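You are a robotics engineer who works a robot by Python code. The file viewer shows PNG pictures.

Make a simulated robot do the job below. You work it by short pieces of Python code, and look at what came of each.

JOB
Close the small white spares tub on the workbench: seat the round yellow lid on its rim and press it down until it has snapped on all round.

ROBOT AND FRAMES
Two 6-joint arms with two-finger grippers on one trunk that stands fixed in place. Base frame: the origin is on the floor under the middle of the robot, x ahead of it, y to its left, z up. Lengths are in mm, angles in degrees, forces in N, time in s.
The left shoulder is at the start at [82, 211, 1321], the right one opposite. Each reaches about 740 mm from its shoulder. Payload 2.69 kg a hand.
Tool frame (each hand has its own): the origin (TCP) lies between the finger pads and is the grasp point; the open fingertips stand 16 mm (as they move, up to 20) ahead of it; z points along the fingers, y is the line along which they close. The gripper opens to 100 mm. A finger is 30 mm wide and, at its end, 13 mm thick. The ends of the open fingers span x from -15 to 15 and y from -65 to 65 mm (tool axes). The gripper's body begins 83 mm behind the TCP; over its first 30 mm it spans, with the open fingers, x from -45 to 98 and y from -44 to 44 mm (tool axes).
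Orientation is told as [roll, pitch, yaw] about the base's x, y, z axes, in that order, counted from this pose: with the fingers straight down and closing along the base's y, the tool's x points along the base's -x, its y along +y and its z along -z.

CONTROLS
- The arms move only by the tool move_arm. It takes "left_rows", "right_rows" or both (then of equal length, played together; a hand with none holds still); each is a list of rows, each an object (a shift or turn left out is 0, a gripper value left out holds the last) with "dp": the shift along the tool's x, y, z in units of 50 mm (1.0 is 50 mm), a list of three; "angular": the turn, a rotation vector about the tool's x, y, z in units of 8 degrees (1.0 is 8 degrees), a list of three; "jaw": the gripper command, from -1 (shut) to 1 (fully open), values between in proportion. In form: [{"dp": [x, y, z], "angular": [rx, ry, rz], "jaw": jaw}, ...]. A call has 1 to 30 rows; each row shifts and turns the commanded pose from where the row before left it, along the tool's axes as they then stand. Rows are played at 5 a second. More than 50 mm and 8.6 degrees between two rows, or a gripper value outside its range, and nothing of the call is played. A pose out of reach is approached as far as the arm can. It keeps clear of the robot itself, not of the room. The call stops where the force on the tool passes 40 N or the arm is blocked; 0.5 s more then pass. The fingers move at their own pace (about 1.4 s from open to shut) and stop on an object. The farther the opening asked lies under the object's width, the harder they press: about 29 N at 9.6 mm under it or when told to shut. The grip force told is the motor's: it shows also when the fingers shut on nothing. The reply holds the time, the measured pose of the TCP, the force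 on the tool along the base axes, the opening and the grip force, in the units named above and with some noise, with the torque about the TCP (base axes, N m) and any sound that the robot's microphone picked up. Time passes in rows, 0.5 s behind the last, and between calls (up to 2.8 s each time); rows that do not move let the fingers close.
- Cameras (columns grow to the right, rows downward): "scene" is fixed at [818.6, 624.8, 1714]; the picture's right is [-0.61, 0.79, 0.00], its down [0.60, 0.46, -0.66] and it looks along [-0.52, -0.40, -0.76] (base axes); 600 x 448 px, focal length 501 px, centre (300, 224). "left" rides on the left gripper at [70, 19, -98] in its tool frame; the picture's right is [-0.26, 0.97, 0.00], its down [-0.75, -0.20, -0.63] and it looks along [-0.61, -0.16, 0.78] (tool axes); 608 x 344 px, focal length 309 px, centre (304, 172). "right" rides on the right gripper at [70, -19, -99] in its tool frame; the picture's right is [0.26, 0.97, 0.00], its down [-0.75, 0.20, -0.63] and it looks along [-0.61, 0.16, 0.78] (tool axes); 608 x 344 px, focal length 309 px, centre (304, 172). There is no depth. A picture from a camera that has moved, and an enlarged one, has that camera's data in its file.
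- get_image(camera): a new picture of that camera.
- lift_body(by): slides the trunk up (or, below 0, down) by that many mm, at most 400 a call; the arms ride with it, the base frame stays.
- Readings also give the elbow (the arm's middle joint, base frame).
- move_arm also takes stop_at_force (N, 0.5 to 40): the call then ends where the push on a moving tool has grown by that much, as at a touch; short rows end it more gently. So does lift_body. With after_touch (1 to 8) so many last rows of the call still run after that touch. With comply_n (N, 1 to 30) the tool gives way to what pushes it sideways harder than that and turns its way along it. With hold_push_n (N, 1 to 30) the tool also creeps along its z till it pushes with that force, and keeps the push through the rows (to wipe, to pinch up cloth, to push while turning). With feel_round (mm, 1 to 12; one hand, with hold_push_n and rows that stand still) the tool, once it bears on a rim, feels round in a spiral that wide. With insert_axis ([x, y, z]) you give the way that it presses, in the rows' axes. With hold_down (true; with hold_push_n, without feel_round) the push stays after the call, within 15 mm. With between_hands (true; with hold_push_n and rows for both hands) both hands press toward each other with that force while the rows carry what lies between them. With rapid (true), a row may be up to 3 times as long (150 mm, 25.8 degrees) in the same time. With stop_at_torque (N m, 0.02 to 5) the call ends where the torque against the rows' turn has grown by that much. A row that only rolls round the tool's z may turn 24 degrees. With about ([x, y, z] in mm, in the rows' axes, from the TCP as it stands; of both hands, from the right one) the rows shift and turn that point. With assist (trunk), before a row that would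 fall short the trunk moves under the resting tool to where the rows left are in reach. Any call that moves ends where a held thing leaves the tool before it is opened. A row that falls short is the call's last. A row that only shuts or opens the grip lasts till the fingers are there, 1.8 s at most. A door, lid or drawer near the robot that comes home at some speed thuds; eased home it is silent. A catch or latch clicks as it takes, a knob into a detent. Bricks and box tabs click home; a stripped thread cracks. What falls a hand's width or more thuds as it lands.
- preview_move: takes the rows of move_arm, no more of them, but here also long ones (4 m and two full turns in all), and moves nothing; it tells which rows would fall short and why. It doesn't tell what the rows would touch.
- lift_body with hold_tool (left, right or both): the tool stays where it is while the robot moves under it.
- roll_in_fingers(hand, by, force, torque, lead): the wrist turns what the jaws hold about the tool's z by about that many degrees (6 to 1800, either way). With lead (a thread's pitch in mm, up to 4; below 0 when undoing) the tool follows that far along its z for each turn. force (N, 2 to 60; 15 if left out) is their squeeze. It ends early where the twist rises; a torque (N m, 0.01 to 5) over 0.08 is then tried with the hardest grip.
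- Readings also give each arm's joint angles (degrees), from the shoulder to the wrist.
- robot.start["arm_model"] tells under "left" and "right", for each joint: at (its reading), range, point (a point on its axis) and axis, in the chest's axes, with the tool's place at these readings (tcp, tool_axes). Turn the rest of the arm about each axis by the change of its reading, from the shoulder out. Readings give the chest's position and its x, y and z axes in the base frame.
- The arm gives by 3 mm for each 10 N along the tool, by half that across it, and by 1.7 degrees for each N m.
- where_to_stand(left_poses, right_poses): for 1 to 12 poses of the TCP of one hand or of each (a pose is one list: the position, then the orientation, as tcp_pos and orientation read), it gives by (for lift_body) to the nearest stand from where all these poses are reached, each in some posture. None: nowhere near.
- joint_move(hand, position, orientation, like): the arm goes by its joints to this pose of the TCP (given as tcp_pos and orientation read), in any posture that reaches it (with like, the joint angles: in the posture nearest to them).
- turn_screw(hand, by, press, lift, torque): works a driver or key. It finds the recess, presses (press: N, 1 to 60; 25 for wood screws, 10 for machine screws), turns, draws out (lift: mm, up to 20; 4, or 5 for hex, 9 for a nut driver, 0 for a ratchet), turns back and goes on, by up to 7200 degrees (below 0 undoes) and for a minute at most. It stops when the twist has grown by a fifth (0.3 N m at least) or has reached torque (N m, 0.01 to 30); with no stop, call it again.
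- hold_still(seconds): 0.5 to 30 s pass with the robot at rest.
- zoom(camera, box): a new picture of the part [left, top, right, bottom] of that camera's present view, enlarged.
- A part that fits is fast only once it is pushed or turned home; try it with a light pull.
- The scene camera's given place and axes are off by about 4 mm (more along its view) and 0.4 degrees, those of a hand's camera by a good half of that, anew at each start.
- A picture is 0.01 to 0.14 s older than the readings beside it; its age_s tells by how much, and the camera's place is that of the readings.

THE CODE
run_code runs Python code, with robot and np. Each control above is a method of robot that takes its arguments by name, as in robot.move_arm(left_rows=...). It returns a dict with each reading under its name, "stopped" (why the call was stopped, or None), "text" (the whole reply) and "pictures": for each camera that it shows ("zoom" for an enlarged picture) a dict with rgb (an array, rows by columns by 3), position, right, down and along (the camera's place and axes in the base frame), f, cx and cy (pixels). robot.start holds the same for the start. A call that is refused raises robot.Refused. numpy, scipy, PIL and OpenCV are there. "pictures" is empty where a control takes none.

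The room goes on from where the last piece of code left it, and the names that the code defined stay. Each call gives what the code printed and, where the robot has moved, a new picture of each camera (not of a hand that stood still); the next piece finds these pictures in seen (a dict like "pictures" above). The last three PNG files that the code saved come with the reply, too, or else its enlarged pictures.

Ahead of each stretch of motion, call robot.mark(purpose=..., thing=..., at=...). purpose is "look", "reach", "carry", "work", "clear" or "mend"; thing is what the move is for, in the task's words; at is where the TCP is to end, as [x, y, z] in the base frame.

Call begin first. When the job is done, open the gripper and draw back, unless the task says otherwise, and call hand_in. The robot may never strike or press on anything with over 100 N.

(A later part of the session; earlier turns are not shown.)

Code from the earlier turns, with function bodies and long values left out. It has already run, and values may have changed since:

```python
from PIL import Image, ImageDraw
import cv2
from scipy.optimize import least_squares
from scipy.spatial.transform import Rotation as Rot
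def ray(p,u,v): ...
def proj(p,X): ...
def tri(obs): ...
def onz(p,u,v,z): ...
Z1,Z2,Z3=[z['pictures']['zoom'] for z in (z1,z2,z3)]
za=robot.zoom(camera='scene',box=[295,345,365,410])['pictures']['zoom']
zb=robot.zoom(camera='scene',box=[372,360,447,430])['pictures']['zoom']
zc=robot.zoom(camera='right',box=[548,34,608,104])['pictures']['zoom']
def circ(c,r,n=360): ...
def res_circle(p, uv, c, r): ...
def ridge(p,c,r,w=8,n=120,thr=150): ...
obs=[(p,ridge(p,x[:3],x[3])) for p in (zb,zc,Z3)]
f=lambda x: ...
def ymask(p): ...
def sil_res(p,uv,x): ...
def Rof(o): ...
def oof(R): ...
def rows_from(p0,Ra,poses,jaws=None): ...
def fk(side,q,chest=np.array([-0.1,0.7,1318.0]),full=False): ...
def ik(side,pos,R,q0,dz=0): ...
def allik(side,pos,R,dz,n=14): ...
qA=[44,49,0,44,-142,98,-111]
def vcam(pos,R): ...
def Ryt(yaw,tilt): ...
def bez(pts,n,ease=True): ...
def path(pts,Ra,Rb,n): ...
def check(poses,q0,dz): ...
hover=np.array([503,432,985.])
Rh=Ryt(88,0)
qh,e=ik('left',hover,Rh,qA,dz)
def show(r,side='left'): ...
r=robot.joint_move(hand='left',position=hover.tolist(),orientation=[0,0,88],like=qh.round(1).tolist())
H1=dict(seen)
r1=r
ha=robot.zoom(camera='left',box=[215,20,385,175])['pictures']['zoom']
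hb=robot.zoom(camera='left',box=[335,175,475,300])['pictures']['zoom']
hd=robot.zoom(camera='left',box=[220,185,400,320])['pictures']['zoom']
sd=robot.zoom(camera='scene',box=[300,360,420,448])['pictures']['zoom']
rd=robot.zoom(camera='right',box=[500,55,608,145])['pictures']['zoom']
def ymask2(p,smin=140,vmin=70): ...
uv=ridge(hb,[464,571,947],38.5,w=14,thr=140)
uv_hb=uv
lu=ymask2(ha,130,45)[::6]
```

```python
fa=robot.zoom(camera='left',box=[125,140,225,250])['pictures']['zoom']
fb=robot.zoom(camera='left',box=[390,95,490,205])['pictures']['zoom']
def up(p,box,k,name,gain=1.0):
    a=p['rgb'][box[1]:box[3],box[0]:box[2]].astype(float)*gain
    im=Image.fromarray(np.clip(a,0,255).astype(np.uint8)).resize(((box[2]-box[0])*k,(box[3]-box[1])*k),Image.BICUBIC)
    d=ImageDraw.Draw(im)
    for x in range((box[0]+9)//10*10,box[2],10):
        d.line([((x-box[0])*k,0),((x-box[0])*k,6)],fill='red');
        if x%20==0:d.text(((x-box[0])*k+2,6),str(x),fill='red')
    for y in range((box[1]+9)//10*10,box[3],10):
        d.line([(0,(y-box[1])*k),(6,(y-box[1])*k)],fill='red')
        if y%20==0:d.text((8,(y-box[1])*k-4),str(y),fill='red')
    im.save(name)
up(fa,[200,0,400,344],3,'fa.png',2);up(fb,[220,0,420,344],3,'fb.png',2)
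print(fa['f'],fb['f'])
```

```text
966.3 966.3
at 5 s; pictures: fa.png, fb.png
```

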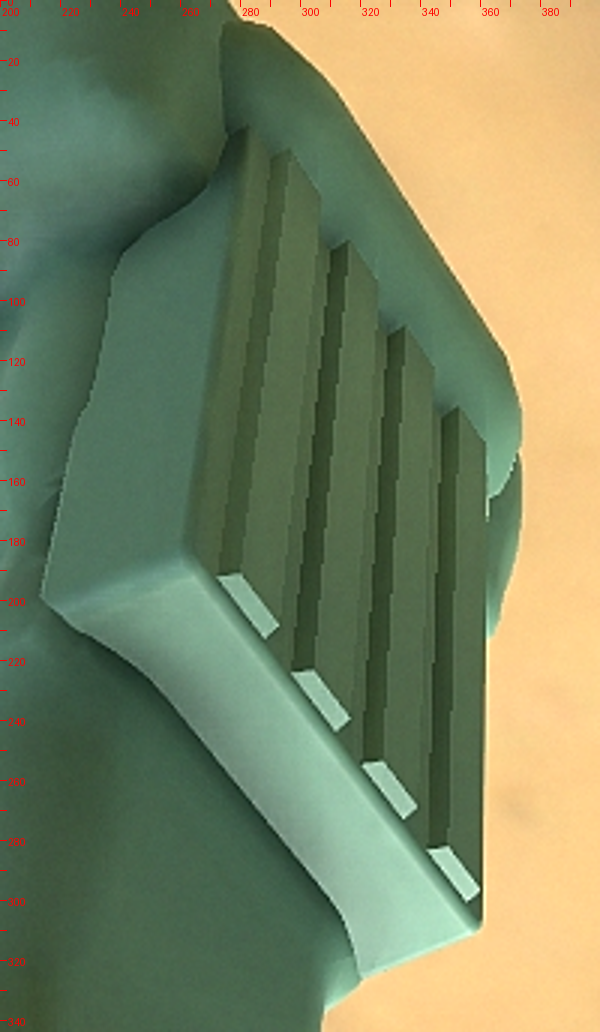

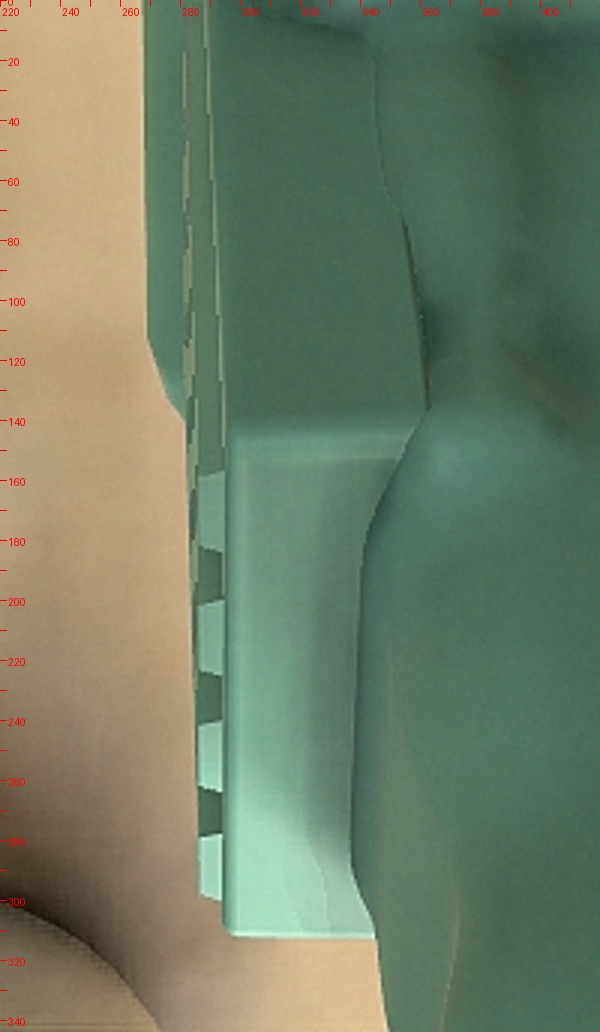

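```python
ribA=np.array([(241,574),(279,625),(314,670),(350,718),(383,762),(417,807),(449,847),(480,889)])/3+[200,0]
ribB=np.array([(198,478),(198,546),(198,605),(199,670),(199,724),(199,786),(200,837),(200,895)])/3+[220,0]
R1=Rof(r1['left_orientation']);p1=np.array(r1['left_tcp_pos'])
def camframe(p): return np.stack([p['right'],p['down'],p['along']],1)
def adj(p,e):
    # e: translation (camera axes, mm), rotation (camera axes, deg)
    C=camframe(p);C2=C@Rot.from_rotvec(np.radians(e[3:6])).as_matrix()
    q=dict(p);q['position']=np.array(p['position'])+C@e[:3];q['right'],q['down'],q['along']=C2.T;return q
def ribres(e,g,h=50.1):
    pitch,w,zb_=g
    xs=np.array([[k*pitch+w,k*pitch-w] for k in(1.5,.5,-.5,-1.5)]).ravel()
    A=np.stack([xs,np.full(8,-h),np.full(8,zb_)],1)@R1.T+p1;B=np.stack([xs,np.full(8,h),np.full(8,zb_)],1)@R1.T+p1
    return np.r_[(proj(adj(fa,e),A)-ribA).ravel(),(proj(adj(fb,e),B)-ribB).ravel()]
sig=np.array([1.5,1.5,2,.2,.2,.2])
s=least_squares(lambda x:np.r_[ribres(x[:6],x[6:])/.5,x[:6]/sig],[0]*6+[6,1.5,-15]);print(s.x.round(2),np.std(s.fun[:32])*.5)
print('cam shift in tool',R1.T@camframe(fa)@s.x[:3])
feats={'dot':[('s',sd,353,72),('r',Z2,431,87),('l',ha,507,275)],
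 'sA':[('s',sd,291,327),('r',Z2,357,268),('r',rd,511,304),('l',hd,254,38)],
 'sB':[('s',sd,468,408),('r',Z2,469,272),('l',hd,339,141)],
 'cross':[('r',Z2,28,259),('r',rd,72,292),('l',hd,128,106)],
 'dot2':[('r',Z2,531,295),('l',hd,361,207)]}
names=list(feats)
rim_obs=[('s',zb,obs[0][1][::3]),('r',zc,obs[1][1][::3]),('l',Z3,obs[2][1][::3]),('l',hb,uv_hb[::2])]
lid_obs=[('s',za,ymask2(za,150,50)[::25]),('l',ha,lu[::4])]
def rc(p,uv,c,r):
    d=np.array(p['along'])+np.outer((uv[:,0]-p['cx'])/p['f'],p['right'])+np.outer((uv[:,1]-p['cy'])/p['f'],p['down'])
    X=p['position']+d*((c[2]-p['position'][2])/d[:,2])[:,None]
    return np.hypot(X[:,0]-c[0],X[:,1]-c[1])-r
def BA(x):
    E={'s':x[0:6],'r':x[6:12],'l':x[12:18]};g=x[18:21];zt=x[21];tub=x[22:26];lid=x[26:30];F=x[30:].reshape(-1,2)
    out=[E['s']/np.array([3,3,5,.3,.3,.3]),E['r']/sig,E['l']/sig,ribres(E['l'],g)/.7]
    for n,f_ in zip(names,F):
        for c,p,u,v in feats[n]: out.append((proj(adj(p,E[c]),[f_[0],f_[1],zt])[0]-[u,v])/1.8)
    for c,p,uv in rim_obs: out.append(rc(adj(p,E[c]),uv,tub[:3],tub[3])/(1.0 if p is not hb else .5))
    for c,p,uv in lid_obs: out.append(sil_res(adj(p,E[c]),uv,[lid[0],lid[1],zt+.5,lid[2],lid[3]])/4)
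    return np.concatenate(out)
x0=np.r_[np.zeros(18),s.x[6:],906,466,569,947,38.5,508,446,915,42,[onz(*feats[n][0][1:],906)[:2] for n in names][0],np.ravel([onz(*feats[n][0][1:],906)[:2] for n in names][1:])]
def numjac(f,h=0.02):
    def J(x):
        return np.stack([(f(x+h*e)-f(x-h*e))/(2*h) for e in np.eye(len(x))],1)
    return J
sb=least_squares(BA,x0,jac=numjac(BA),max_nfev=25);x=sb.x;sd_=np.sqrt(np.diag(np.linalg.inv(sb.jac.T@sb.jac)))
print('scene',x[:6].round(2),'right',x[6:12].round(2),'left',x[12:18].round(2),sd_[12:18].round(2));print('rib',x[18:21].round(2),'bench',x[21].round(2),sd_[21].round(2));print('tub',x[22:26].round(2),sd_[22:26].round(2),'lid',x[26:30].round(2),sd_[26:30].round(2),np.std(sb.fun))
EL=x[12:18].copy();ES=x[:6].copy();ER=x[6:12].copy();xBA=x.copy()
```

```text
[  2.78  -5.31  -7.69   0.21  -0.04  -0.06   5.91   1.55 -14.29] 0.2058286875835231
cam shift in tool [ 7.95041348  4.99836567 -2.60692483]
scene [   6.33  -12.69 -123.85   -0.75   -1.31   -2.87] right [35.2   0.41 28.28 -4.53  1.56 -7.18] left [ 0.75 -1.8  -6.22  2.73  0.7  -0.37] [0.1  0.91 1.13 0.08 0.04 0.03]
rib [  5.79   1.52 -11.48] bench 853.68 1.99
tub [456.55 604.62 907.4   44.57] [0.27 0.78 1.83 0.14] lid [510.75 459.65 848.56  52.77] [0.33 0.42 2.54 0.3 ] 9.56267654464417
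at 5 s; pictures: none, as the robot has not moved
```

```python
for a,b in zip(ribA,ribB):
    oa,da=ray(fa,*a);ob,db=ray(fb,*b)
    oa=R1.T@(oa-p1);ob=R1.T@(ob-p1);da=R1.T@da;db=R1.T@db
    print((oa+da*(-50.1-oa[1])/da[1]).round(1),(ob+db*(50.1-ob[1])/db[1]).round(1))
for n in names: print(n,[onz(p,u,v,906)[:2].round(1) for c,p,u,v in feats[n]])
for c,p,uv in rim_obs: print(c,np.abs(rc(p,uv,[466,569,947],38.5)).max())
for c,p,uv in lid_obs: print(c,np.abs(sil_res(p,uv,[508,446,906.5,915,42])).max(),uv.min(0),uv.max(0))
```

```text
[  6.8 -50.1 -17.8] [-10.4  50.1   3.9]
[  4.  -50.1 -17.8] [-14.1  50.1   3.9]
[  1.3 -50.1 -17.8] [-17.4  50.1   3.9]
[ -1.5 -50.1 -17.8] [-21.1  50.1   3.8]
[ -4.2 -50.1 -17.9] [-24.3  50.1   3.8]
[ -7.1 -50.1 -17.9] [-28.1  50.1   3.8]
[ -9.8 -50.1 -17.8] [-31.2  50.1   3.7]
[-12.5 -50.1 -17.9] [-35.1  50.1   3.7]
dot [array([454.4, 496.4]), array([456. , 497.2]), array([460., 494.])]
sA [array([538.8, 526.5]), array([539.5, 527.9]), array([540.1, 526.2]), array([543.6, 524.3])]
sB [array([526.1, 583.7]), array([526.6, 584.4]), array([531. , 581.1])]
cross [array([578.5, 364.3]), array([578.5, 363.4]), array([594.5, 542.1])]
dot2 [array([528.8, 625.1]), array([533. , 622.3])]
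s 1.9100797139853967
r 1.7282143000584327
l 4.272440862578897
l 3.112937750137384
s 10.365893860615882 [124.5  60.5] [471.5 405.5]
l 13.293502066838043 [146.5  24.5] [457.5 317.5]
at 5 s; pictures: none, as the robot has not moved
```

```python
ga=robot.zoom(camera='right',box=[383,140,483,250])['pictures']['zoom']
gb=robot.zoom(camera='right',box=[118,95,218,205])['pictures']['zoom']
up(ga,[210,0,410,344],3,'ga.png',2);up(gb,[190,0,390,344],3,'gb.png',2)
def overlay_f(p,R,t,k=2):
    im=Image.fromarray(np.clip(p['rgb']*1.4,0,255).astype(np.uint8)).resize((608*k,344*k),Image.BICUBIC);d=ImageDraw.Draw(im)
    for s_ in(1,-1):
        B=np.array([[15,50*s_,16],[15,65*s_,16],[-15,65*s_,16],[-15,50*s_,16],[15,50*s_,16],[15,50*s_,-16],[-15,50*s_,-16],[-15,50*s_,16]],float)
        d.line([tuple(a*k) for a in proj(p,B@R.T+t)],fill='red',width=1)
    return np.array(im)
Image.fromarray(np.vstack([overlay_f(H1['left'],R1,p1),overlay_f(H1['right'],Rof(r1['right_orientation']),np.array(r1['right_tcp_pos']))])).save('ov.png')
```

```text
at 5 s; pictures: ga.png, gb.png, ov.png
```

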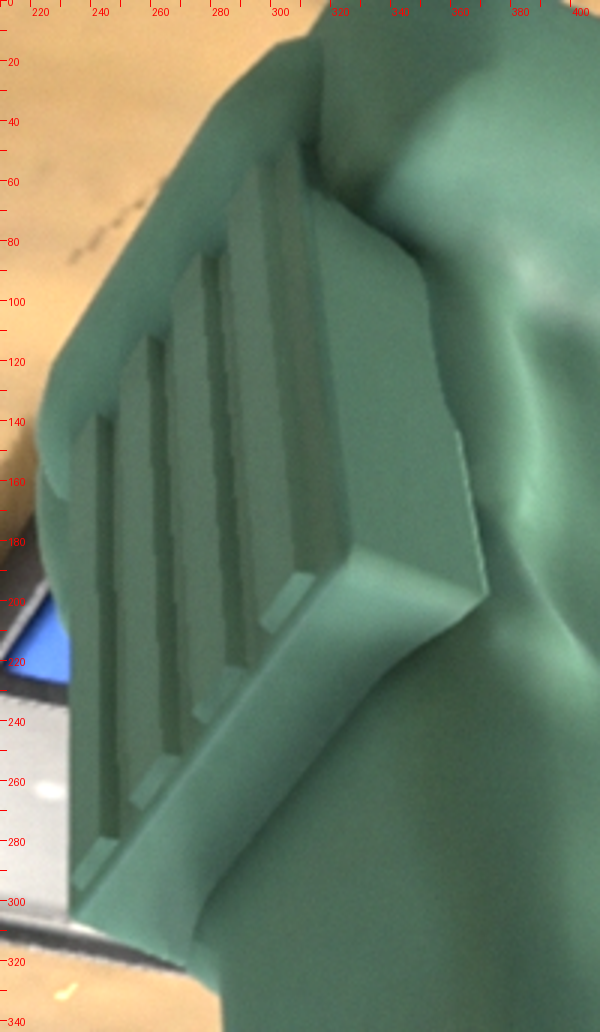

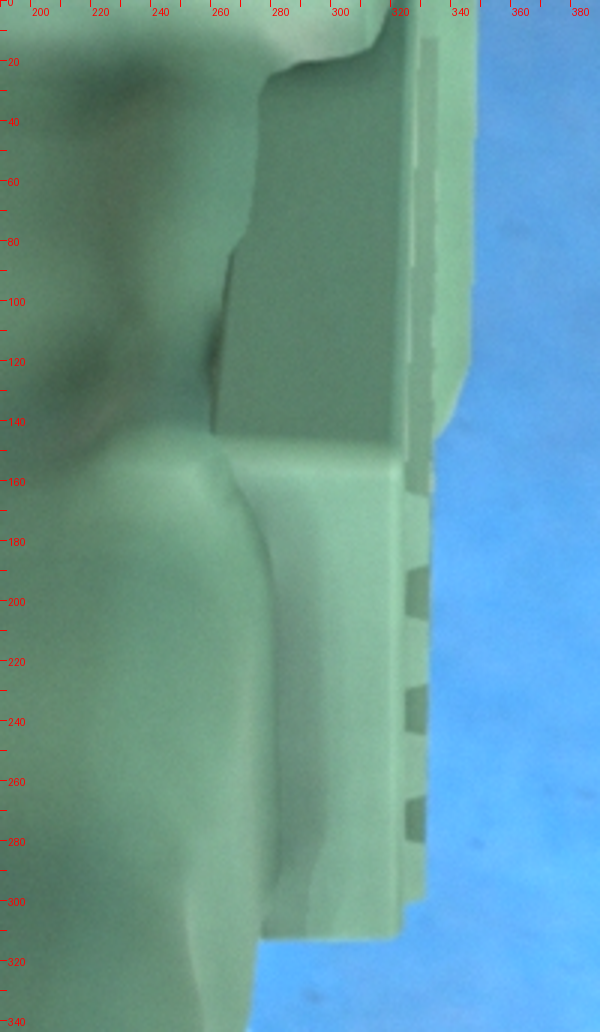

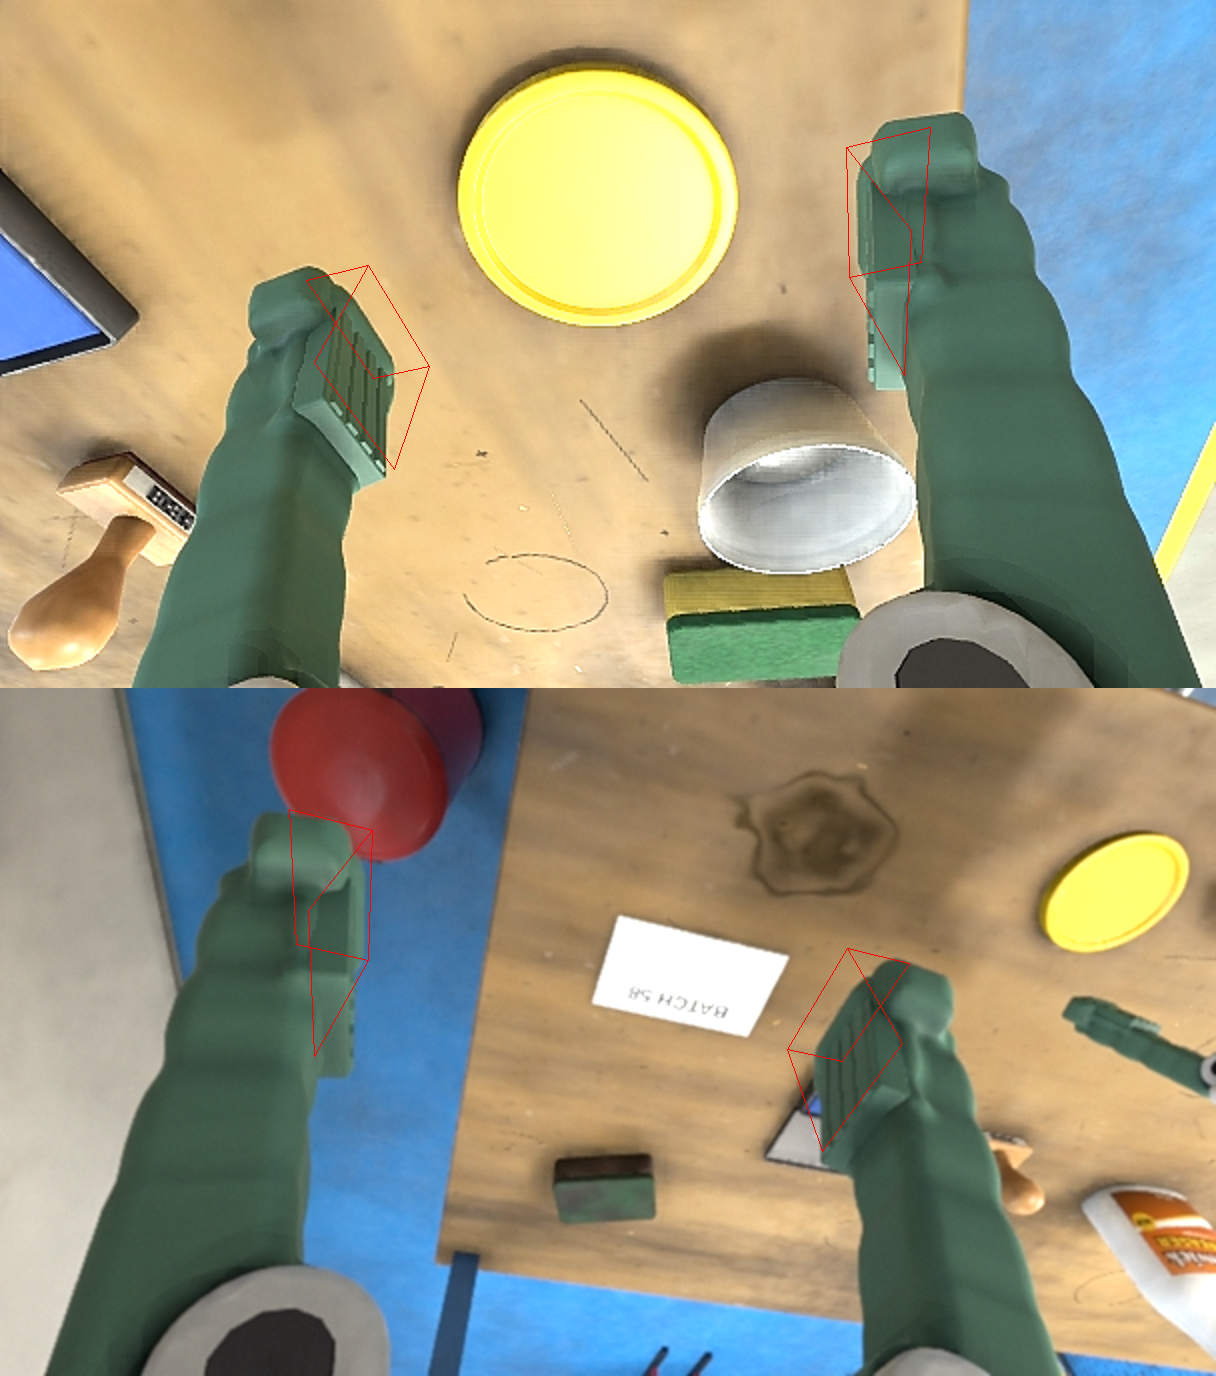

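```python
ribT=np.array([(291,150),(321,196),(349,241),(378,284),(406,325),(434,366),(459,405),(487,444)])/3+[200,0]
def ribres(e,g):
    pitch,w,zb_,h=g
    xs=np.array([[k*pitch+w,k*pitch-w] for k in(1.5,.5,-.5,-1.5)]).ravel()
    A=np.stack([xs,np.full(8,-h),np.full(8,zb_)],1)@R1.T+p1;B=np.stack([xs,np.full(8,h),np.full(8,zb_)],1)@R1.T+p1
    return np.r_[(proj(adj(fa,e),A)-ribA).ravel(),(proj(adj(fb,e),B)-ribB).ravel()]
feats.pop('cross');names=list(feats)
def BA(x):
    E={'s':x[0:6],'r':x[6:12],'l':x[12:18]};g=x[18:22];zt=x[22];tub=x[23:27];lid=x[27:31];F=x[31:].reshape(-1,2)
    out=[E['s']/np.array([3,3,5,.3,.3,.3]),E['r']/sig,E['l']/sig,ribres(E['l'],g)/.7]
    for n,f_ in zip(names,F):
        for c,p,u,v in feats[n]: out.append((proj(adj(p,E[c]),[f_[0],f_[1],zt])[0]-[u,v])/1.8)
    for c,p,uv in rim_obs: out.append(rc(adj(p,E[c]),uv,tub[:3],tub[3])/(1.0 if p is not hb else .5))
    for c,p,uv in lid_obs: out.append(sil_res(adj(p,E[c]),uv,[lid[0],lid[1],zt+.5,lid[2],lid[3]])/4)
    return np.concatenate(out)
x0=np.r_[np.zeros(18),5.5,1.4,-20,45,906,466,569,947,38.5,508,446,915,42,np.ravel([onz(*feats[n][0][1:],906)[:2] for n in names])]
sb=least_squares(BA,x0,jac=numjac(BA),max_nfev=25);x=sb.x;sd_=np.sqrt(np.diag(np.linalg.inv(sb.jac.T@sb.jac)))
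print('scene',x[:6].round(2),'right',x[6:12].round(2),'left',x[12:18].round(2),sd_[12:18].round(2));print('rib',x[18:22].round(2),'bench',x[22].round(2),sd_[22].round(2));print('tub',x[23:27].round(2),sd_[23:27].round(2),'lid',x[27:31].round(2),sd_[27:31].round(2),np.std(sb.fun))
EL=x[12:18].copy();ES=x[:6].copy();ER=x[6:12].copy();xBA=x.copy()
print('cam shift in tool',R1.T@camframe(fa)@EL[:3])
xs=np.array([[k*x[18]+x[19],k*x[18]-x[19]] for k in(1.5,.5,-.5,-1.5)]).ravel()
def toolpt(p,u,v,xv,R=R1,t=p1):
    o,d=ray(adj(p,EL),u,v);o=R.T@(o-t);d=R.T@d;return o+d*(xv-o[0])/d[0]
for xv,a,b in zip(xs,ribT,ribA): print(toolpt(fa,*a,xv).round(1),toolpt(fa,*b,xv).round(1))
print('tip lip',toolpt(fa,200+240/3,20/3,13),toolpt(fa,200+520/3,410/3,-13))
print('pivot',[toolpt(H1['left'],484,338,xv).round(1) for xv in (15,20,25)])
```

```text
scene [-0.15  0.71 -4.56 -0.27 -0.07 -0.13] right [-0.2   0.5  -0.06 -0.13 -0.1   0.05] left [ 2.45  1.62  3.57 -0.09 -0.03 -0.  ] [0.17 1.13 1.34 0.1  0.07 0.03]
rib [  5.     1.31 -23.9   42.19] bench 903.14 1.88
tub [468.2  573.07 944.91  38.62] [0.3  0.86 1.76 0.18] lid [510.32 450.45 910.67  42.35] [0.29 0.73 2.03 0.29] 0.2878897259830228
cam shift in tool [-4.02687762  1.46486112  1.74231334]
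[  8.8 -50.4   4. ] [  8.8 -42.1 -23.9]
[  6.2 -50.5   4.1] [  6.2 -42.2 -23.9]
[  3.8 -50.4   3.8] [  3.8 -42.2 -23.9]
[  1.2 -50.5   4. ] [  1.2 -42.2 -23.9]
[ -1.2 -50.4   3.9] [ -1.2 -42.2 -23.9]
[ -3.8 -50.5   4. ] [ -3.8 -42.2 -23.9]
[ -6.2 -50.4   3.9] [ -6.2 -42.2 -23.9]
[ -8.8 -50.4   4.1] [ -8.8 -42.3 -23.9]
tip lip [ 13.         -52.08668568   8.51381727] [-13.         -53.20992811  11.85307795]
pivot [array([ 15. ,  32.2, -77. ]), array([ 20. ,  31. , -78.9]), array([ 25. ,  29.7, -80.8])]
at 5 s; pictures: none, as the robot has not moved
```

```python
q1=robot.zoom(camera='scene',box=[110,85,220,195])
q2=robot.zoom(camera='scene',box=[270,310,370,400])
q3=robot.zoom(camera='right',box=[520,140,608,215])
```

```text
at 5 s; pictures: 030_zoom.png, 031_zoom.png, 032_zoom.png
```

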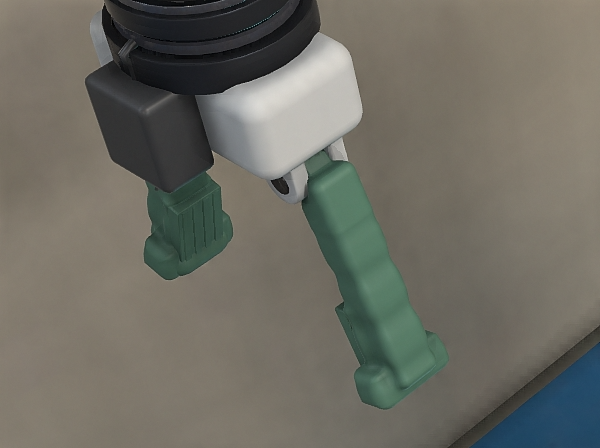

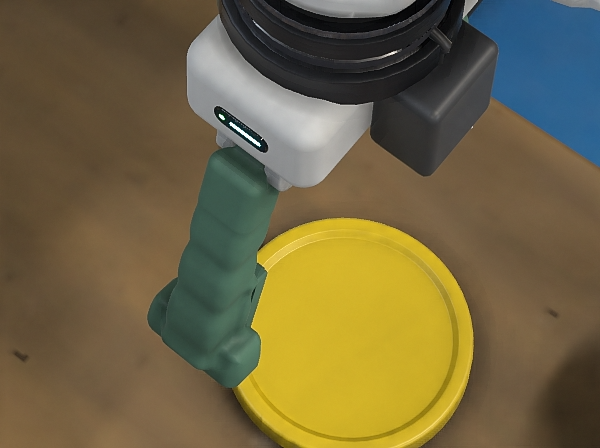

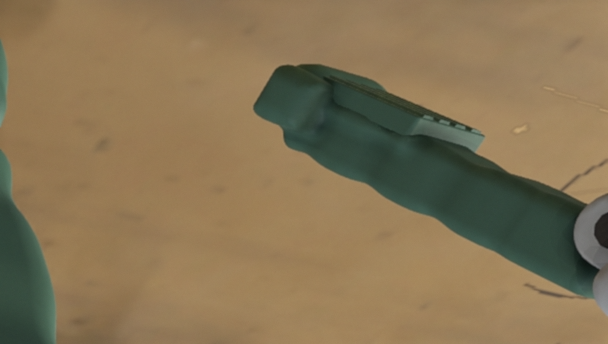

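```python
def pv(poses,base=None):
    b=base or r
    return robot.preview_move(left_rows=rows_from(b['left_tcp_pos'],Rof(b['left_orientation']),poses))['text']
for ex in (0,4,8,12):
    t=np.array([468,573,0])+ex*np.array([.73,.68,0])
    print(ex,pv([([510,450,924],Rh),([505,470,975],Rh),(t+[0,0,980],Rh),(t+[0,0,957],Rh),(t+[0,0,945],Rh)]))
for tl in (0,3,5,8):
    print(tl,ik('left',np.array([468,573,957.]),Ryt(80,tl),qA,-122),ik('left',np.array([510,450,970.]),Ryt(80,tl),qA,-122)[0].round(0))
```

```text
0 left hand would fall short: row 5 (row 5: joint 3 at its end (1 is at the shoulder); short by 12.0 mm and 0.0 degrees; another posture of the arm reaches the last pose; with assist the robot looks for a place from which the rows are in reach)
4 left hand would fall short: row 3, 4, 5 (row 3: joint 3 at its end (1 is at the shoulder); short by 10.0 mm and 0.0 degrees; another posture of the arm reaches the last pose; with assist the robot looks for a place from which the rows are in reach)
8 left hand would fall short: row 3, 4, 5 (row 3: the arm is stretched; short by 18.0 mm and 0.0 degrees; no clear posture reaches the last pose from here; it does with the tool turned by [10.0, -11.0, 0.0] degrees about the base axes; with assist the robot looks for a place from which the rows are in reach)
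12 left hand would fall short: row 3, 4, 5 (row 3: joint 3 at its end (1 is at the shoulder); short by 25.0 mm and 0.0 degrees; no clear posture reaches the last pose from here; it does with the tool turned by [10.0, -11.0, 0.0] degrees about the base axes; with assist the robot looks for a place from which the rows are in reach)
0 (array([  62.04637453,   61.86770838,    0.        ,    4.11016315, -148.25542046,   86.85657478, -148.63901518]), np.float64(1.4626281306636546)) [  49.   53.    0.   47. -141.  107. -120.]
3 (array([  52.49623584,   62.07415995,    0.        ,   21.08894638, -143.38816155,   92.40310445, -141.87204012]), np.float64(3.3007288023494647e-13)) [  48.   52.    0.   51. -143.  108. -118.]
5 (array([  49.10731597,   62.22488693,    0.        ,   27.46729844, -142.26146843,   93.52197435, -138.8543192 ]), np.float64(2.1198536792826201e-13)) [  47.   52.    0.   54. -144.  108. -117.]
8 (array([  45.43677221,   62.37837489,    0.        ,   34.72197027, -141.7460758 ,   94.25670255, -135.15845674]), np.float64(9.90463684420239e-13)) [  46.   52.    0.   57. -146.  109. -115.]
at 5 s; pictures: scene
```

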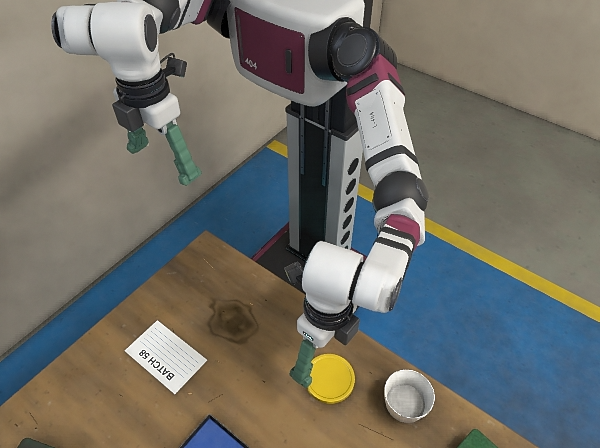

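```python
Rg=Ryt(76,6)
lidxy=np.array([510.2,449.5])
def tcp_for(xy,z,R=Rg,g=15):
    o=R@np.array([0,0,g]);return np.array([xy[0]-o[0],xy[1]-o[1],z])
def cur(b): return np.array(b['left_tcp_pos'],float),Rof(b['left_orientation'])
tgt=tcp_for(lidxy,934)
p0,Ra=cur(r)
poses=path([p0,[tgt[0],tgt[1],960],tgt],Ra,Rg,5)
rows=rows_from(p0,Ra,poses,[0.86]*5)
print(pv(poses+[(tcp_for(lidxy,920),Rg),(tcp_for([505,470],972),Rg),(tcp_for([474,579],975),Rg),(tcp_for([474,579],948),Rg)]))
robot.mark(purpose='reach',thing='round yellow lid',at=tcp_for(lidxy,924).round(1).tolist())
r=robot.move_arm(left_rows=rows);show(r);print(tgt,oof(Rg))
```

```text
every row is in reach
{'stopped': None, 'time_s': 6.6, 'left_tcp_pos': [509.6, 448.0, 934.0], 'left_orientation': [0.0, -6.2, 75.9], 'left_ft_force': [0.6, 0.1, 0.0], 'left_torque': [0.0, -0.01, 0.02], 'left_opening': 92.9, 'left_grip_force': 0.0, 'left_joint angles': [43.3, 49.8, 0.0, 54.4, -145.0, 103.5, -120.0], 'left_elbow': [267.5, 404.9, 1095.4], "left joints allow a turn about the tool's z of": [50.0, -290.0], 'trunk travel left (down, up)': [-755.0, 185.0], 'chest position': [0.4, 0.3, 1196.0]}
  > left joints allow a turn about the tool's z of: [50.0, -290.0]
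[509.82068414 447.97864718 934.        ] [-0. -6. 76.]
at 7 s; pictures: scene, left
```

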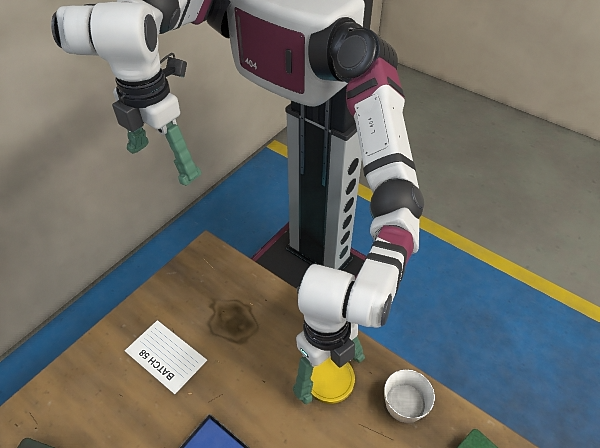

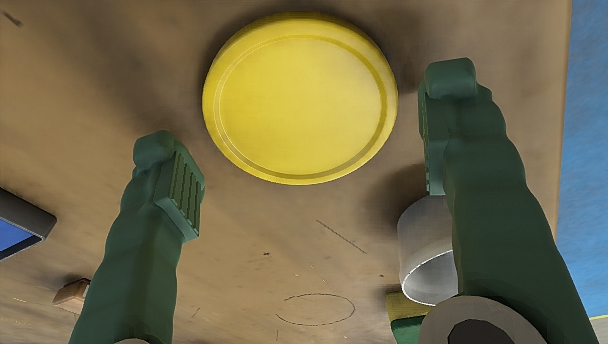

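```python
H2=dict(seen);r2=r
ia=robot.zoom(camera='left',box=[190,5,410,195])['pictures']['zoom']
ib=robot.zoom(camera='left',box=[250,200,460,335])['pictures']['zoom']
ic=robot.zoom(camera='scene',box=[280,335,380,415])['pictures']['zoom']
lu2=ymask2(ia,130,45)[::6]
for z1_ in (909,911,913,915):
    for p,uv in((ha,lu),(ia,lu2)):
        s=least_squares(lambda x:sil_res(adj(p,EL),uv,[x[0],x[1],x[2],z1_,x[3]]),[510,448,904,42],diff_step=1e-4,loss='soft_l1');print('lid',z1_,s.x.round(2),np.std(s.fun).round(2))
```

```text
lid 909 [510.66 451.36 901.36  42.69] 0.75
lid 909 [510.33 452.78 900.87  43.33] 0.76
lid 911 [510.33 450.38 903.45  42.2 ] 0.75
lid 911 [509.67 451.51 903.01  42.58] 0.76
lid 913 [509.99 449.39 905.53  41.7 ] 0.75
lid 913 [509.01 450.24 905.15  41.83] 0.76
lid 915 [509.66 448.41 907.62  41.21] 0.75
lid 915 [508.35 448.98 907.29  41.08] 0.76
at 7 s; pictures: 041_zoom.png, 042_zoom.png, 043_zoom.png
```

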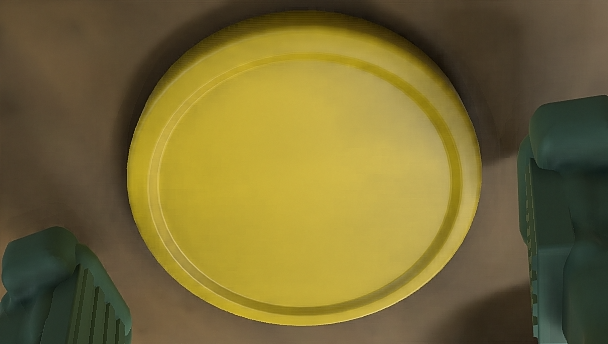

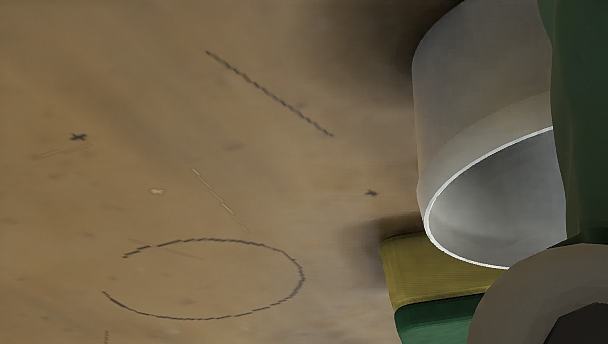

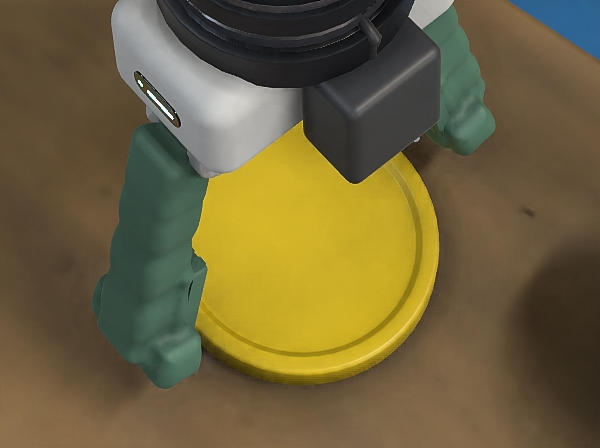

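```python
p0,Ra=cur(r)
lidxy=np.array([509.5,449.3])
zs=[930.5,928,926.5,925.2,924,922.8,921.6,920.4,919.2,918]
poses=[(tcp_for(lidxy,z),Rg) for z in zs]
r=robot.move_arm(left_rows=rows_from(p0,Ra,poses),stop_at_force=2);show(r)
```

```text
{'stopped': None, 'time_s': 9.0, 'left_tcp_pos': [509.1, 448.0, 919.3], 'left_orientation': [0.0, -6.2, 75.9], 'left_ft_force': [-0.4, -0.1, 0.2], 'left_torque': [-0.02, 0.01, 0.0], 'left_opening': 92.9, 'left_grip_force': 0.1, 'left_joint angles': [41.9, 48.9, 0.0, 53.6, -145.3, 101.3, -120.2], 'left_elbow': [268.6, 406.8, 1091.7], "left joints allow a turn about the tool's z of": [50.0, -290.0], 'trunk travel left (down, up)': [-755.0, 185.0], 'chest position': [0.4, 0.3, 1196.0]}
  > left joints allow a turn about the tool's z of: [50.0, -290.0]
at 9 s; pictures: scene, left
```

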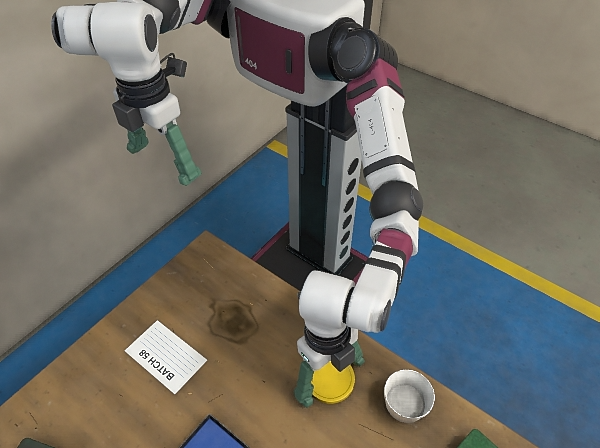

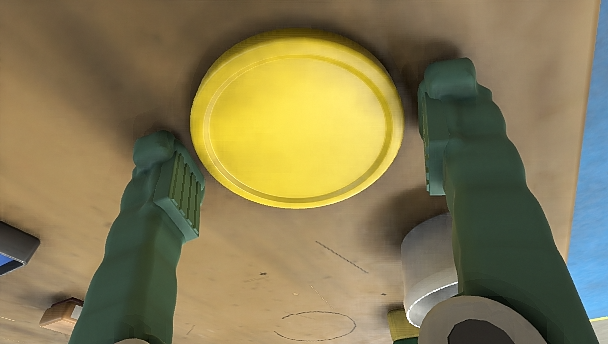

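```python
H3=dict(seen);r3=r
ja=robot.zoom(camera='left',box=[120,15,490,224])['pictures']['zoom']
jb=robot.zoom(camera='scene',box=[280,345,375,416])['pictures']['zoom']
jc=robot.zoom(camera='right',box=[505,60,608,145])['pictures']['zoom']
lu3=ymask2(ja,130,45)[::6]
for z1_ in (907,909,911,913,915):
    for p,uv in((ha,lu),(ia,lu2),(ja,lu3)):
        s=least_squares(lambda x:sil_res(adj(p,EL),uv,[x[0],x[1],x[2],z1_,x[3]]),[510,448,904,42],diff_step=1e-4,loss='soft_l1');print('lid',z1_,s.x.round(2),np.std(s.fun).round(2))
print(r['text'])
```

```text
lid 907 [510.99 452.35 899.27  43.19] 0.75
lid 907 [511.   454.05 898.73  44.08] 0.76
lid 907 [511.51 452.54 899.56  44.23] 0.93
lid 909 [510.66 451.36 901.36  42.69] 0.75
lid 909 [510.33 452.78 900.87  43.33] 0.76
lid 909 [510.71 451.08 901.71  43.36] 0.93
lid 911 [510.33 450.38 903.45  42.2 ] 0.75
lid 911 [509.67 451.51 903.01  42.58] 0.76
lid 911 [509.91 449.62 903.86  42.48] 0.93
lid 913 [509.99 449.39 905.53  41.7 ] 0.75
lid 913 [509.01 450.24 905.15  41.83] 0.76
lid 913 [509.11 448.16 906.    41.61] 0.93
lid 915 [509.66 448.41 907.62  41.21] 0.75
lid 915 [508.35 448.98 907.29  41.08] 0.76
lid 915 [508.31 446.7  908.15  40.74] 0.93
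time_s: 9.0
left_tcp_pos: [509.1, 448.0, 919.3]
left_orientation: [0.0, -6.2, 75.9]
left_ft_force: [-0.4, -0.1, 0.2]
left_torque: [-0.02, 0.01, 0.0]
left_opening: 92.9
left_grip_force: 0.1
left_joint angles: [41.9, 48.9, 0.0, 53.6, -145.3, 101.3, -120.2]
left_elbow: [268.6, 406.8, 1091.7]
right_tcp_pos: [483.5, 95.3, 1187.8]
right_orientation: [-0.1, 0.1, 0.0]
right_ft_force: [0.3, -0.7, 0.2]
right_torque: [0.0, 0.04, 0.0]
right_opening: 100.0
right_grip_force: 0.2
right_joint angles: [113.2, -4.2, 0.0, 12.2, -152.9, 115.2, -146.2]
right_elbow: [322.9, -65.6, 1315.7]
left joints allow a turn about the tool's z of: [50.0, -290.0]
trunk travel left (down, up): [-755.0, 185.0]
chest position: [0.4, 0.3, 1196.0]
chest axes: [[1.0, 0.0, -0.0002], [0.0, 1.0, -0.0002], [0.0002, 0.0002, 1.0]]
at 9 s; pictures: 046_zoom.png, 047_zoom.png, 048_zoom.png
```

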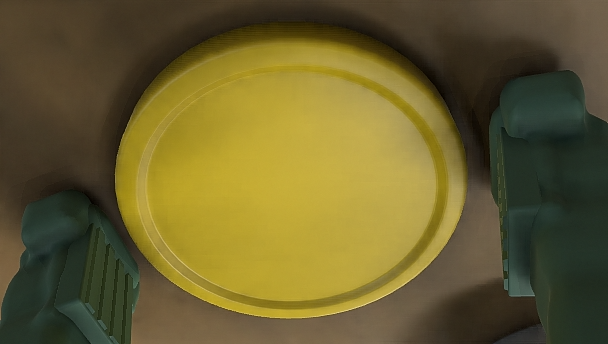

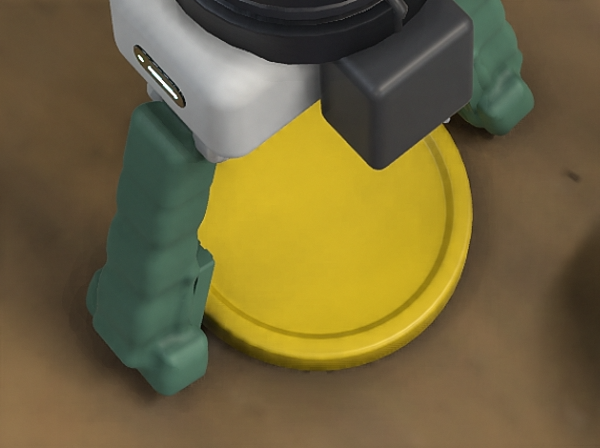

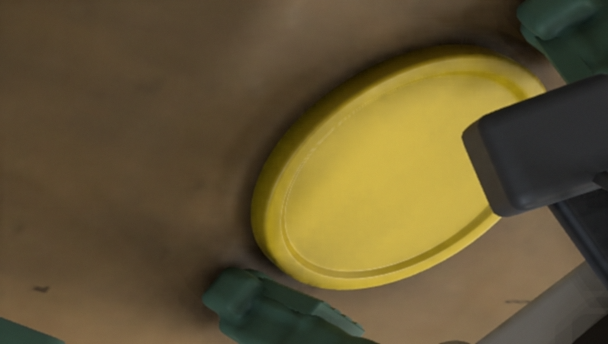

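```python
p0,Ra=cur(r)
up1=(Ra.T@np.array([0,0,1.2])/50).tolist()
r=robot.move_arm(left_rows=[{'dp':up1,'jaw':0.7},{'jaw':0.5},{},{}]);show(r)
```

```text
{'stopped': None, 'time_s': 10.5, 'left_tcp_pos': [509.1, 449.2, 919.1], 'left_orientation': [0.0, -6.2, 75.9], 'left_ft_force': [0.0, 0.0, -0.4], 'left_mean force': [0.13, 0.28, -0.36], 'left_torque': [0.02, 0.01, 0.02], 'left_opening': 85.4, 'left_grip_force': 26.9, 'left_joint angles': [42.1, 49.0, 0.0, 53.5, -145.4, 101.4, -120.2], 'left_elbow': [268.6, 406.8, 1091.7], "left joints allow a turn about the tool's z of": [50.0, -290.0], 'trunk travel left (down, up)': [-755.0, 185.0], 'chest position': [0.4, 0.3, 1196.0]}
  > left joints allow a turn about the tool's z of: [50.0, -290.0]
at 11 s; pictures: scene, left
```

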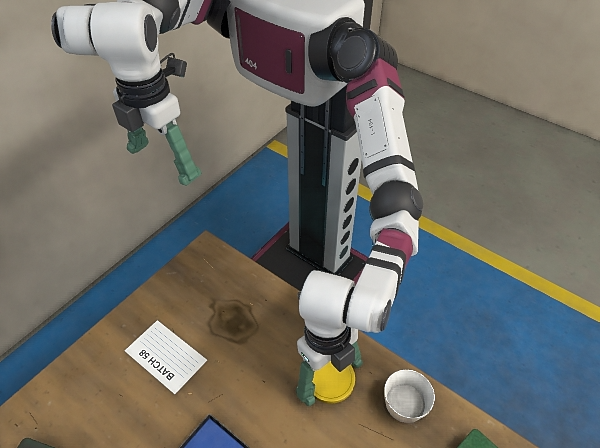

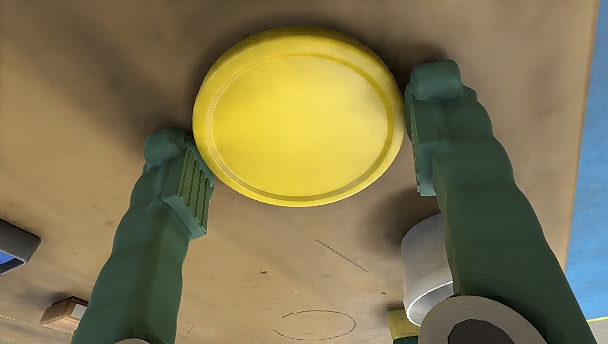

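```python
H4=dict(seen);r4=r
ps_=[]
for k in range(6):
    g=robot.get_image(camera='left');ps_.append(g['pictures']['left']['position'])
print(np.array(ps_),g['text'][:400])
ka=robot.zoom(camera='left',box=[120,15,490,224])['pictures']['zoom']
tub=np.array([468,572,946.])
ims=[]
for xy,z in (([480,480],968),([470,500],970),([468,520],972),([468,572],985)):
    im=Image.fromarray(H4['left']['rgb']).convert('L').convert('RGB');d=ImageDraw.Draw(im);v=adj(vcam(tcp_for(xy,z),Rg),EL)
    d.line([tuple(a) for a in proj(v,circ(tub,39))],fill=(255,0,0),width=2);d.line([tuple(a) for a in proj(v,circ([468,572,904],34))],fill=(0,255,255),width=1)
    ims.append(np.array(im));print(xy,z,[np.round(a,1) for a in ik('left',tcp_for(xy,z),Rg,qA,-122)])
Image.fromarray(np.vstack([np.hstack(ims[:2]),np.hstack(ims[2:])])).save('views.png')
```

```text
[[ 472.4  375.1 1010.5]
 [ 472.4  375.1 1010.5]
 [ 472.4  375.1 1010.5]
 [ 472.4  375.1 1010.5]
 [ 472.4  375.1 1010.5]
 [ 472.4  375.1 1010.5]] taken
[480, 480] 968 [array([  40.1,   57.8,    0. ,   59.5, -137.3,  107.2, -120.5]), np.float64(0.0)]
[470, 500] 970 [array([  38.8,   60.5,    0. ,   57.8, -135.2,  105.8, -123. ]), np.float64(0.0)]
[468, 520] 972 [array([  39.9,   61.9,    0. ,   52.9, -135.5,  103.9, -126.9]), np.float64(0.0)]
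[468, 572] 985 [array([  48.6,   64.2,    0. ,   33.9, -141. ,   98.2, -140.3]), np.float64(0.0)]
at 11 s; pictures: views.png
```

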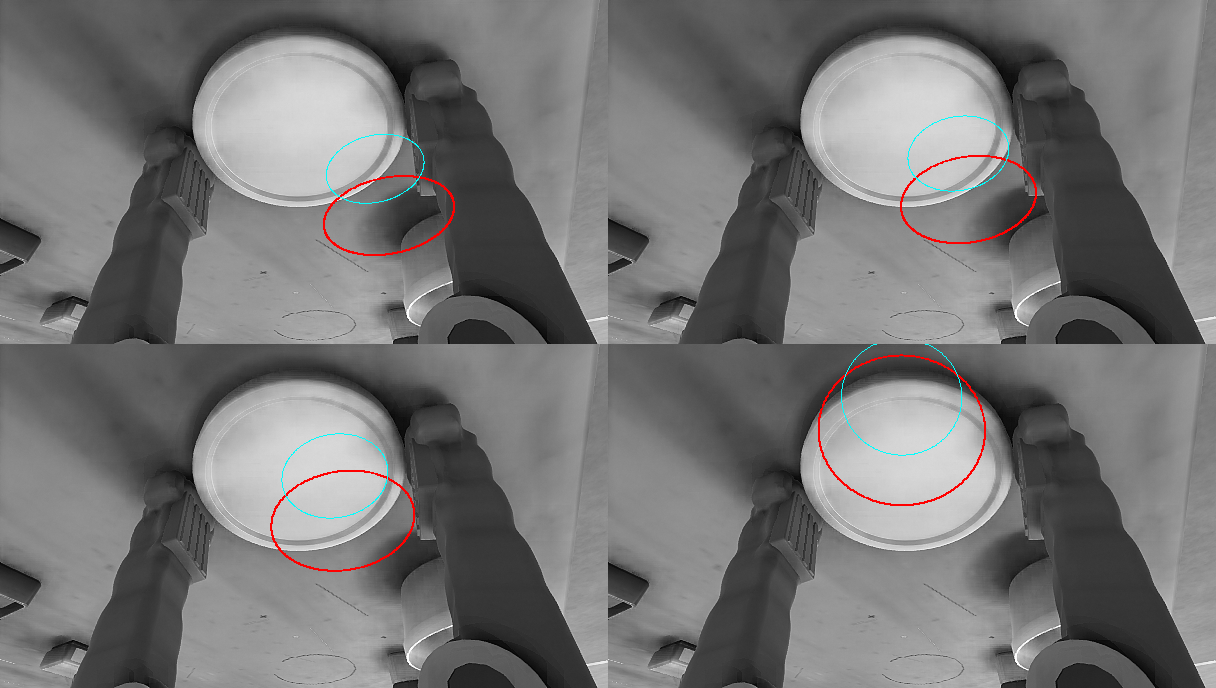

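```python
p0,Ra=cur(r)
tubxy=np.array([468,572.])
tgt=tcp_for(tubxy,982)
p0=np.array([509.1,448.0,919.2])
poses=path([p0,p0+[0,0,75],[485,520,995],tgt],Rg,Rg,11)
for x_,R_ in poses: print(x_.round(1),'dist',np.hypot(*(x_[:2]-tubxy)).round(0),ik('left',x_,R_,qA,-122)[0].round(0))
rows=rows_from(p0,Rg,poses)
print(robot.preview_move(left_rows=rows)['text'])
robot.mark(purpose='carry',thing='round yellow lid',at=tcp_for(tubxy,960).round(1).tolist())
r=robot.move_arm(left_rows=rows);show(r);print(tgt)
cmd=tgt.copy()
```

```text
[509.  448.3 926.9] dist 130.0 [  43.   49.    0.   54. -145.  103. -120.]
[508.5 449.9 938.7] dist 129.0 [  43.   50.    0.   55. -144.  104. -120.]
[506.8 454.8 953.5] dist 123.0 [  44.   52.    0.   55. -144.  106. -121.]
[503.3 465.2 968.6] dist 113.0 [  45.   54.    0.   54. -143.  107. -122.]
[497.9 481.3 980. ] dist 96.0 [  46.   56.    0.   53. -142.  107. -124.]
[491.5 500.4 986.2] dist 75.0 [  46.   59.    0.   50. -141.  106. -127.]
[484.9 519.8 988.3] dist 55.0 [  46.   61.    0.   47. -140.  104. -130.]
[478.9 537.5 987.7] dist 36.0 [  47.   62.    0.   43. -140.  103. -133.]
[473.9 552.3 985.9] dist 21.0 [  47.   63.    0.   39. -140.  101. -136.]
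[470.1 563.4 983.7] dist 9.0 [  48.   64.    0.   36. -141.   99. -139.]
[467.6 570.5 982. ] dist 2.0 [  48.   64.    0.   34. -141.   98. -140.]
every row is in reach
{'stopped': None, 'time_s': 13.1, 'left_tcp_pos': [465.8, 571.1, 981.0], 'left_orientation': [0.0, -6.2, 75.9], 'left_ft_force': [0.2, -1.0, 0.6], 'left_torque': [0.0, -0.01, 0.0], 'left_opening': 85.4, 'left_grip_force': 27.0, 'left_joint angles': [47.3, 64.3, 0.0, 34.9, -140.3, 97.8, -139.9], 'left_elbow': [247.2, 445.4, 1158.6], "left joints allow a turn about the tool's z of": [30.0, -310.0], 'trunk travel left (down, up)': [-755.0, 185.0], 'chest position': [0.5, 0.5, 1196.0]}
  > left joints allow a turn about the tool's z of: [30.0, -310.0]
[467.62068414 570.47864718 982.        ]
at 13 s; pictures: scene, left
```

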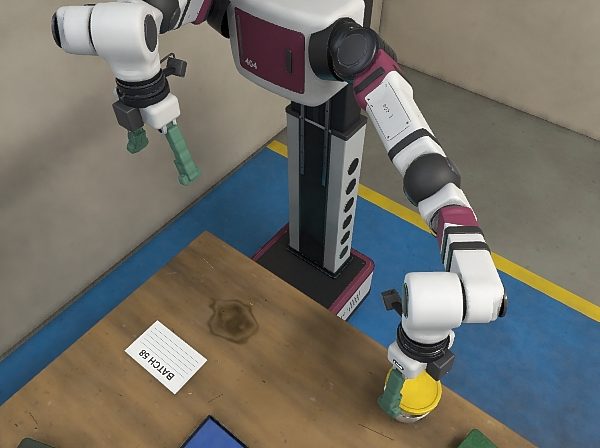

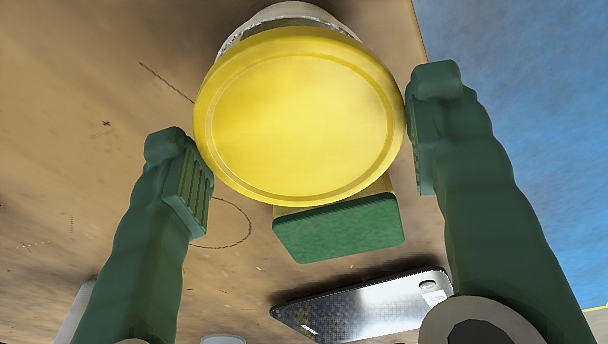

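```python
H5=dict(seen);r5=r
la=robot.zoom(camera='left',box=[120,0,490,215])['pictures']['zoom']
lb=robot.zoom(camera='left',box=[205,0,385,100])['pictures']['zoom']
lc=robot.zoom(camera='scene',box=[370,360,460,430])['pictures']['zoom']
```

```text
at 13 s; pictures: 061_zoom.png, 062_zoom.png, 063_zoom.png
```

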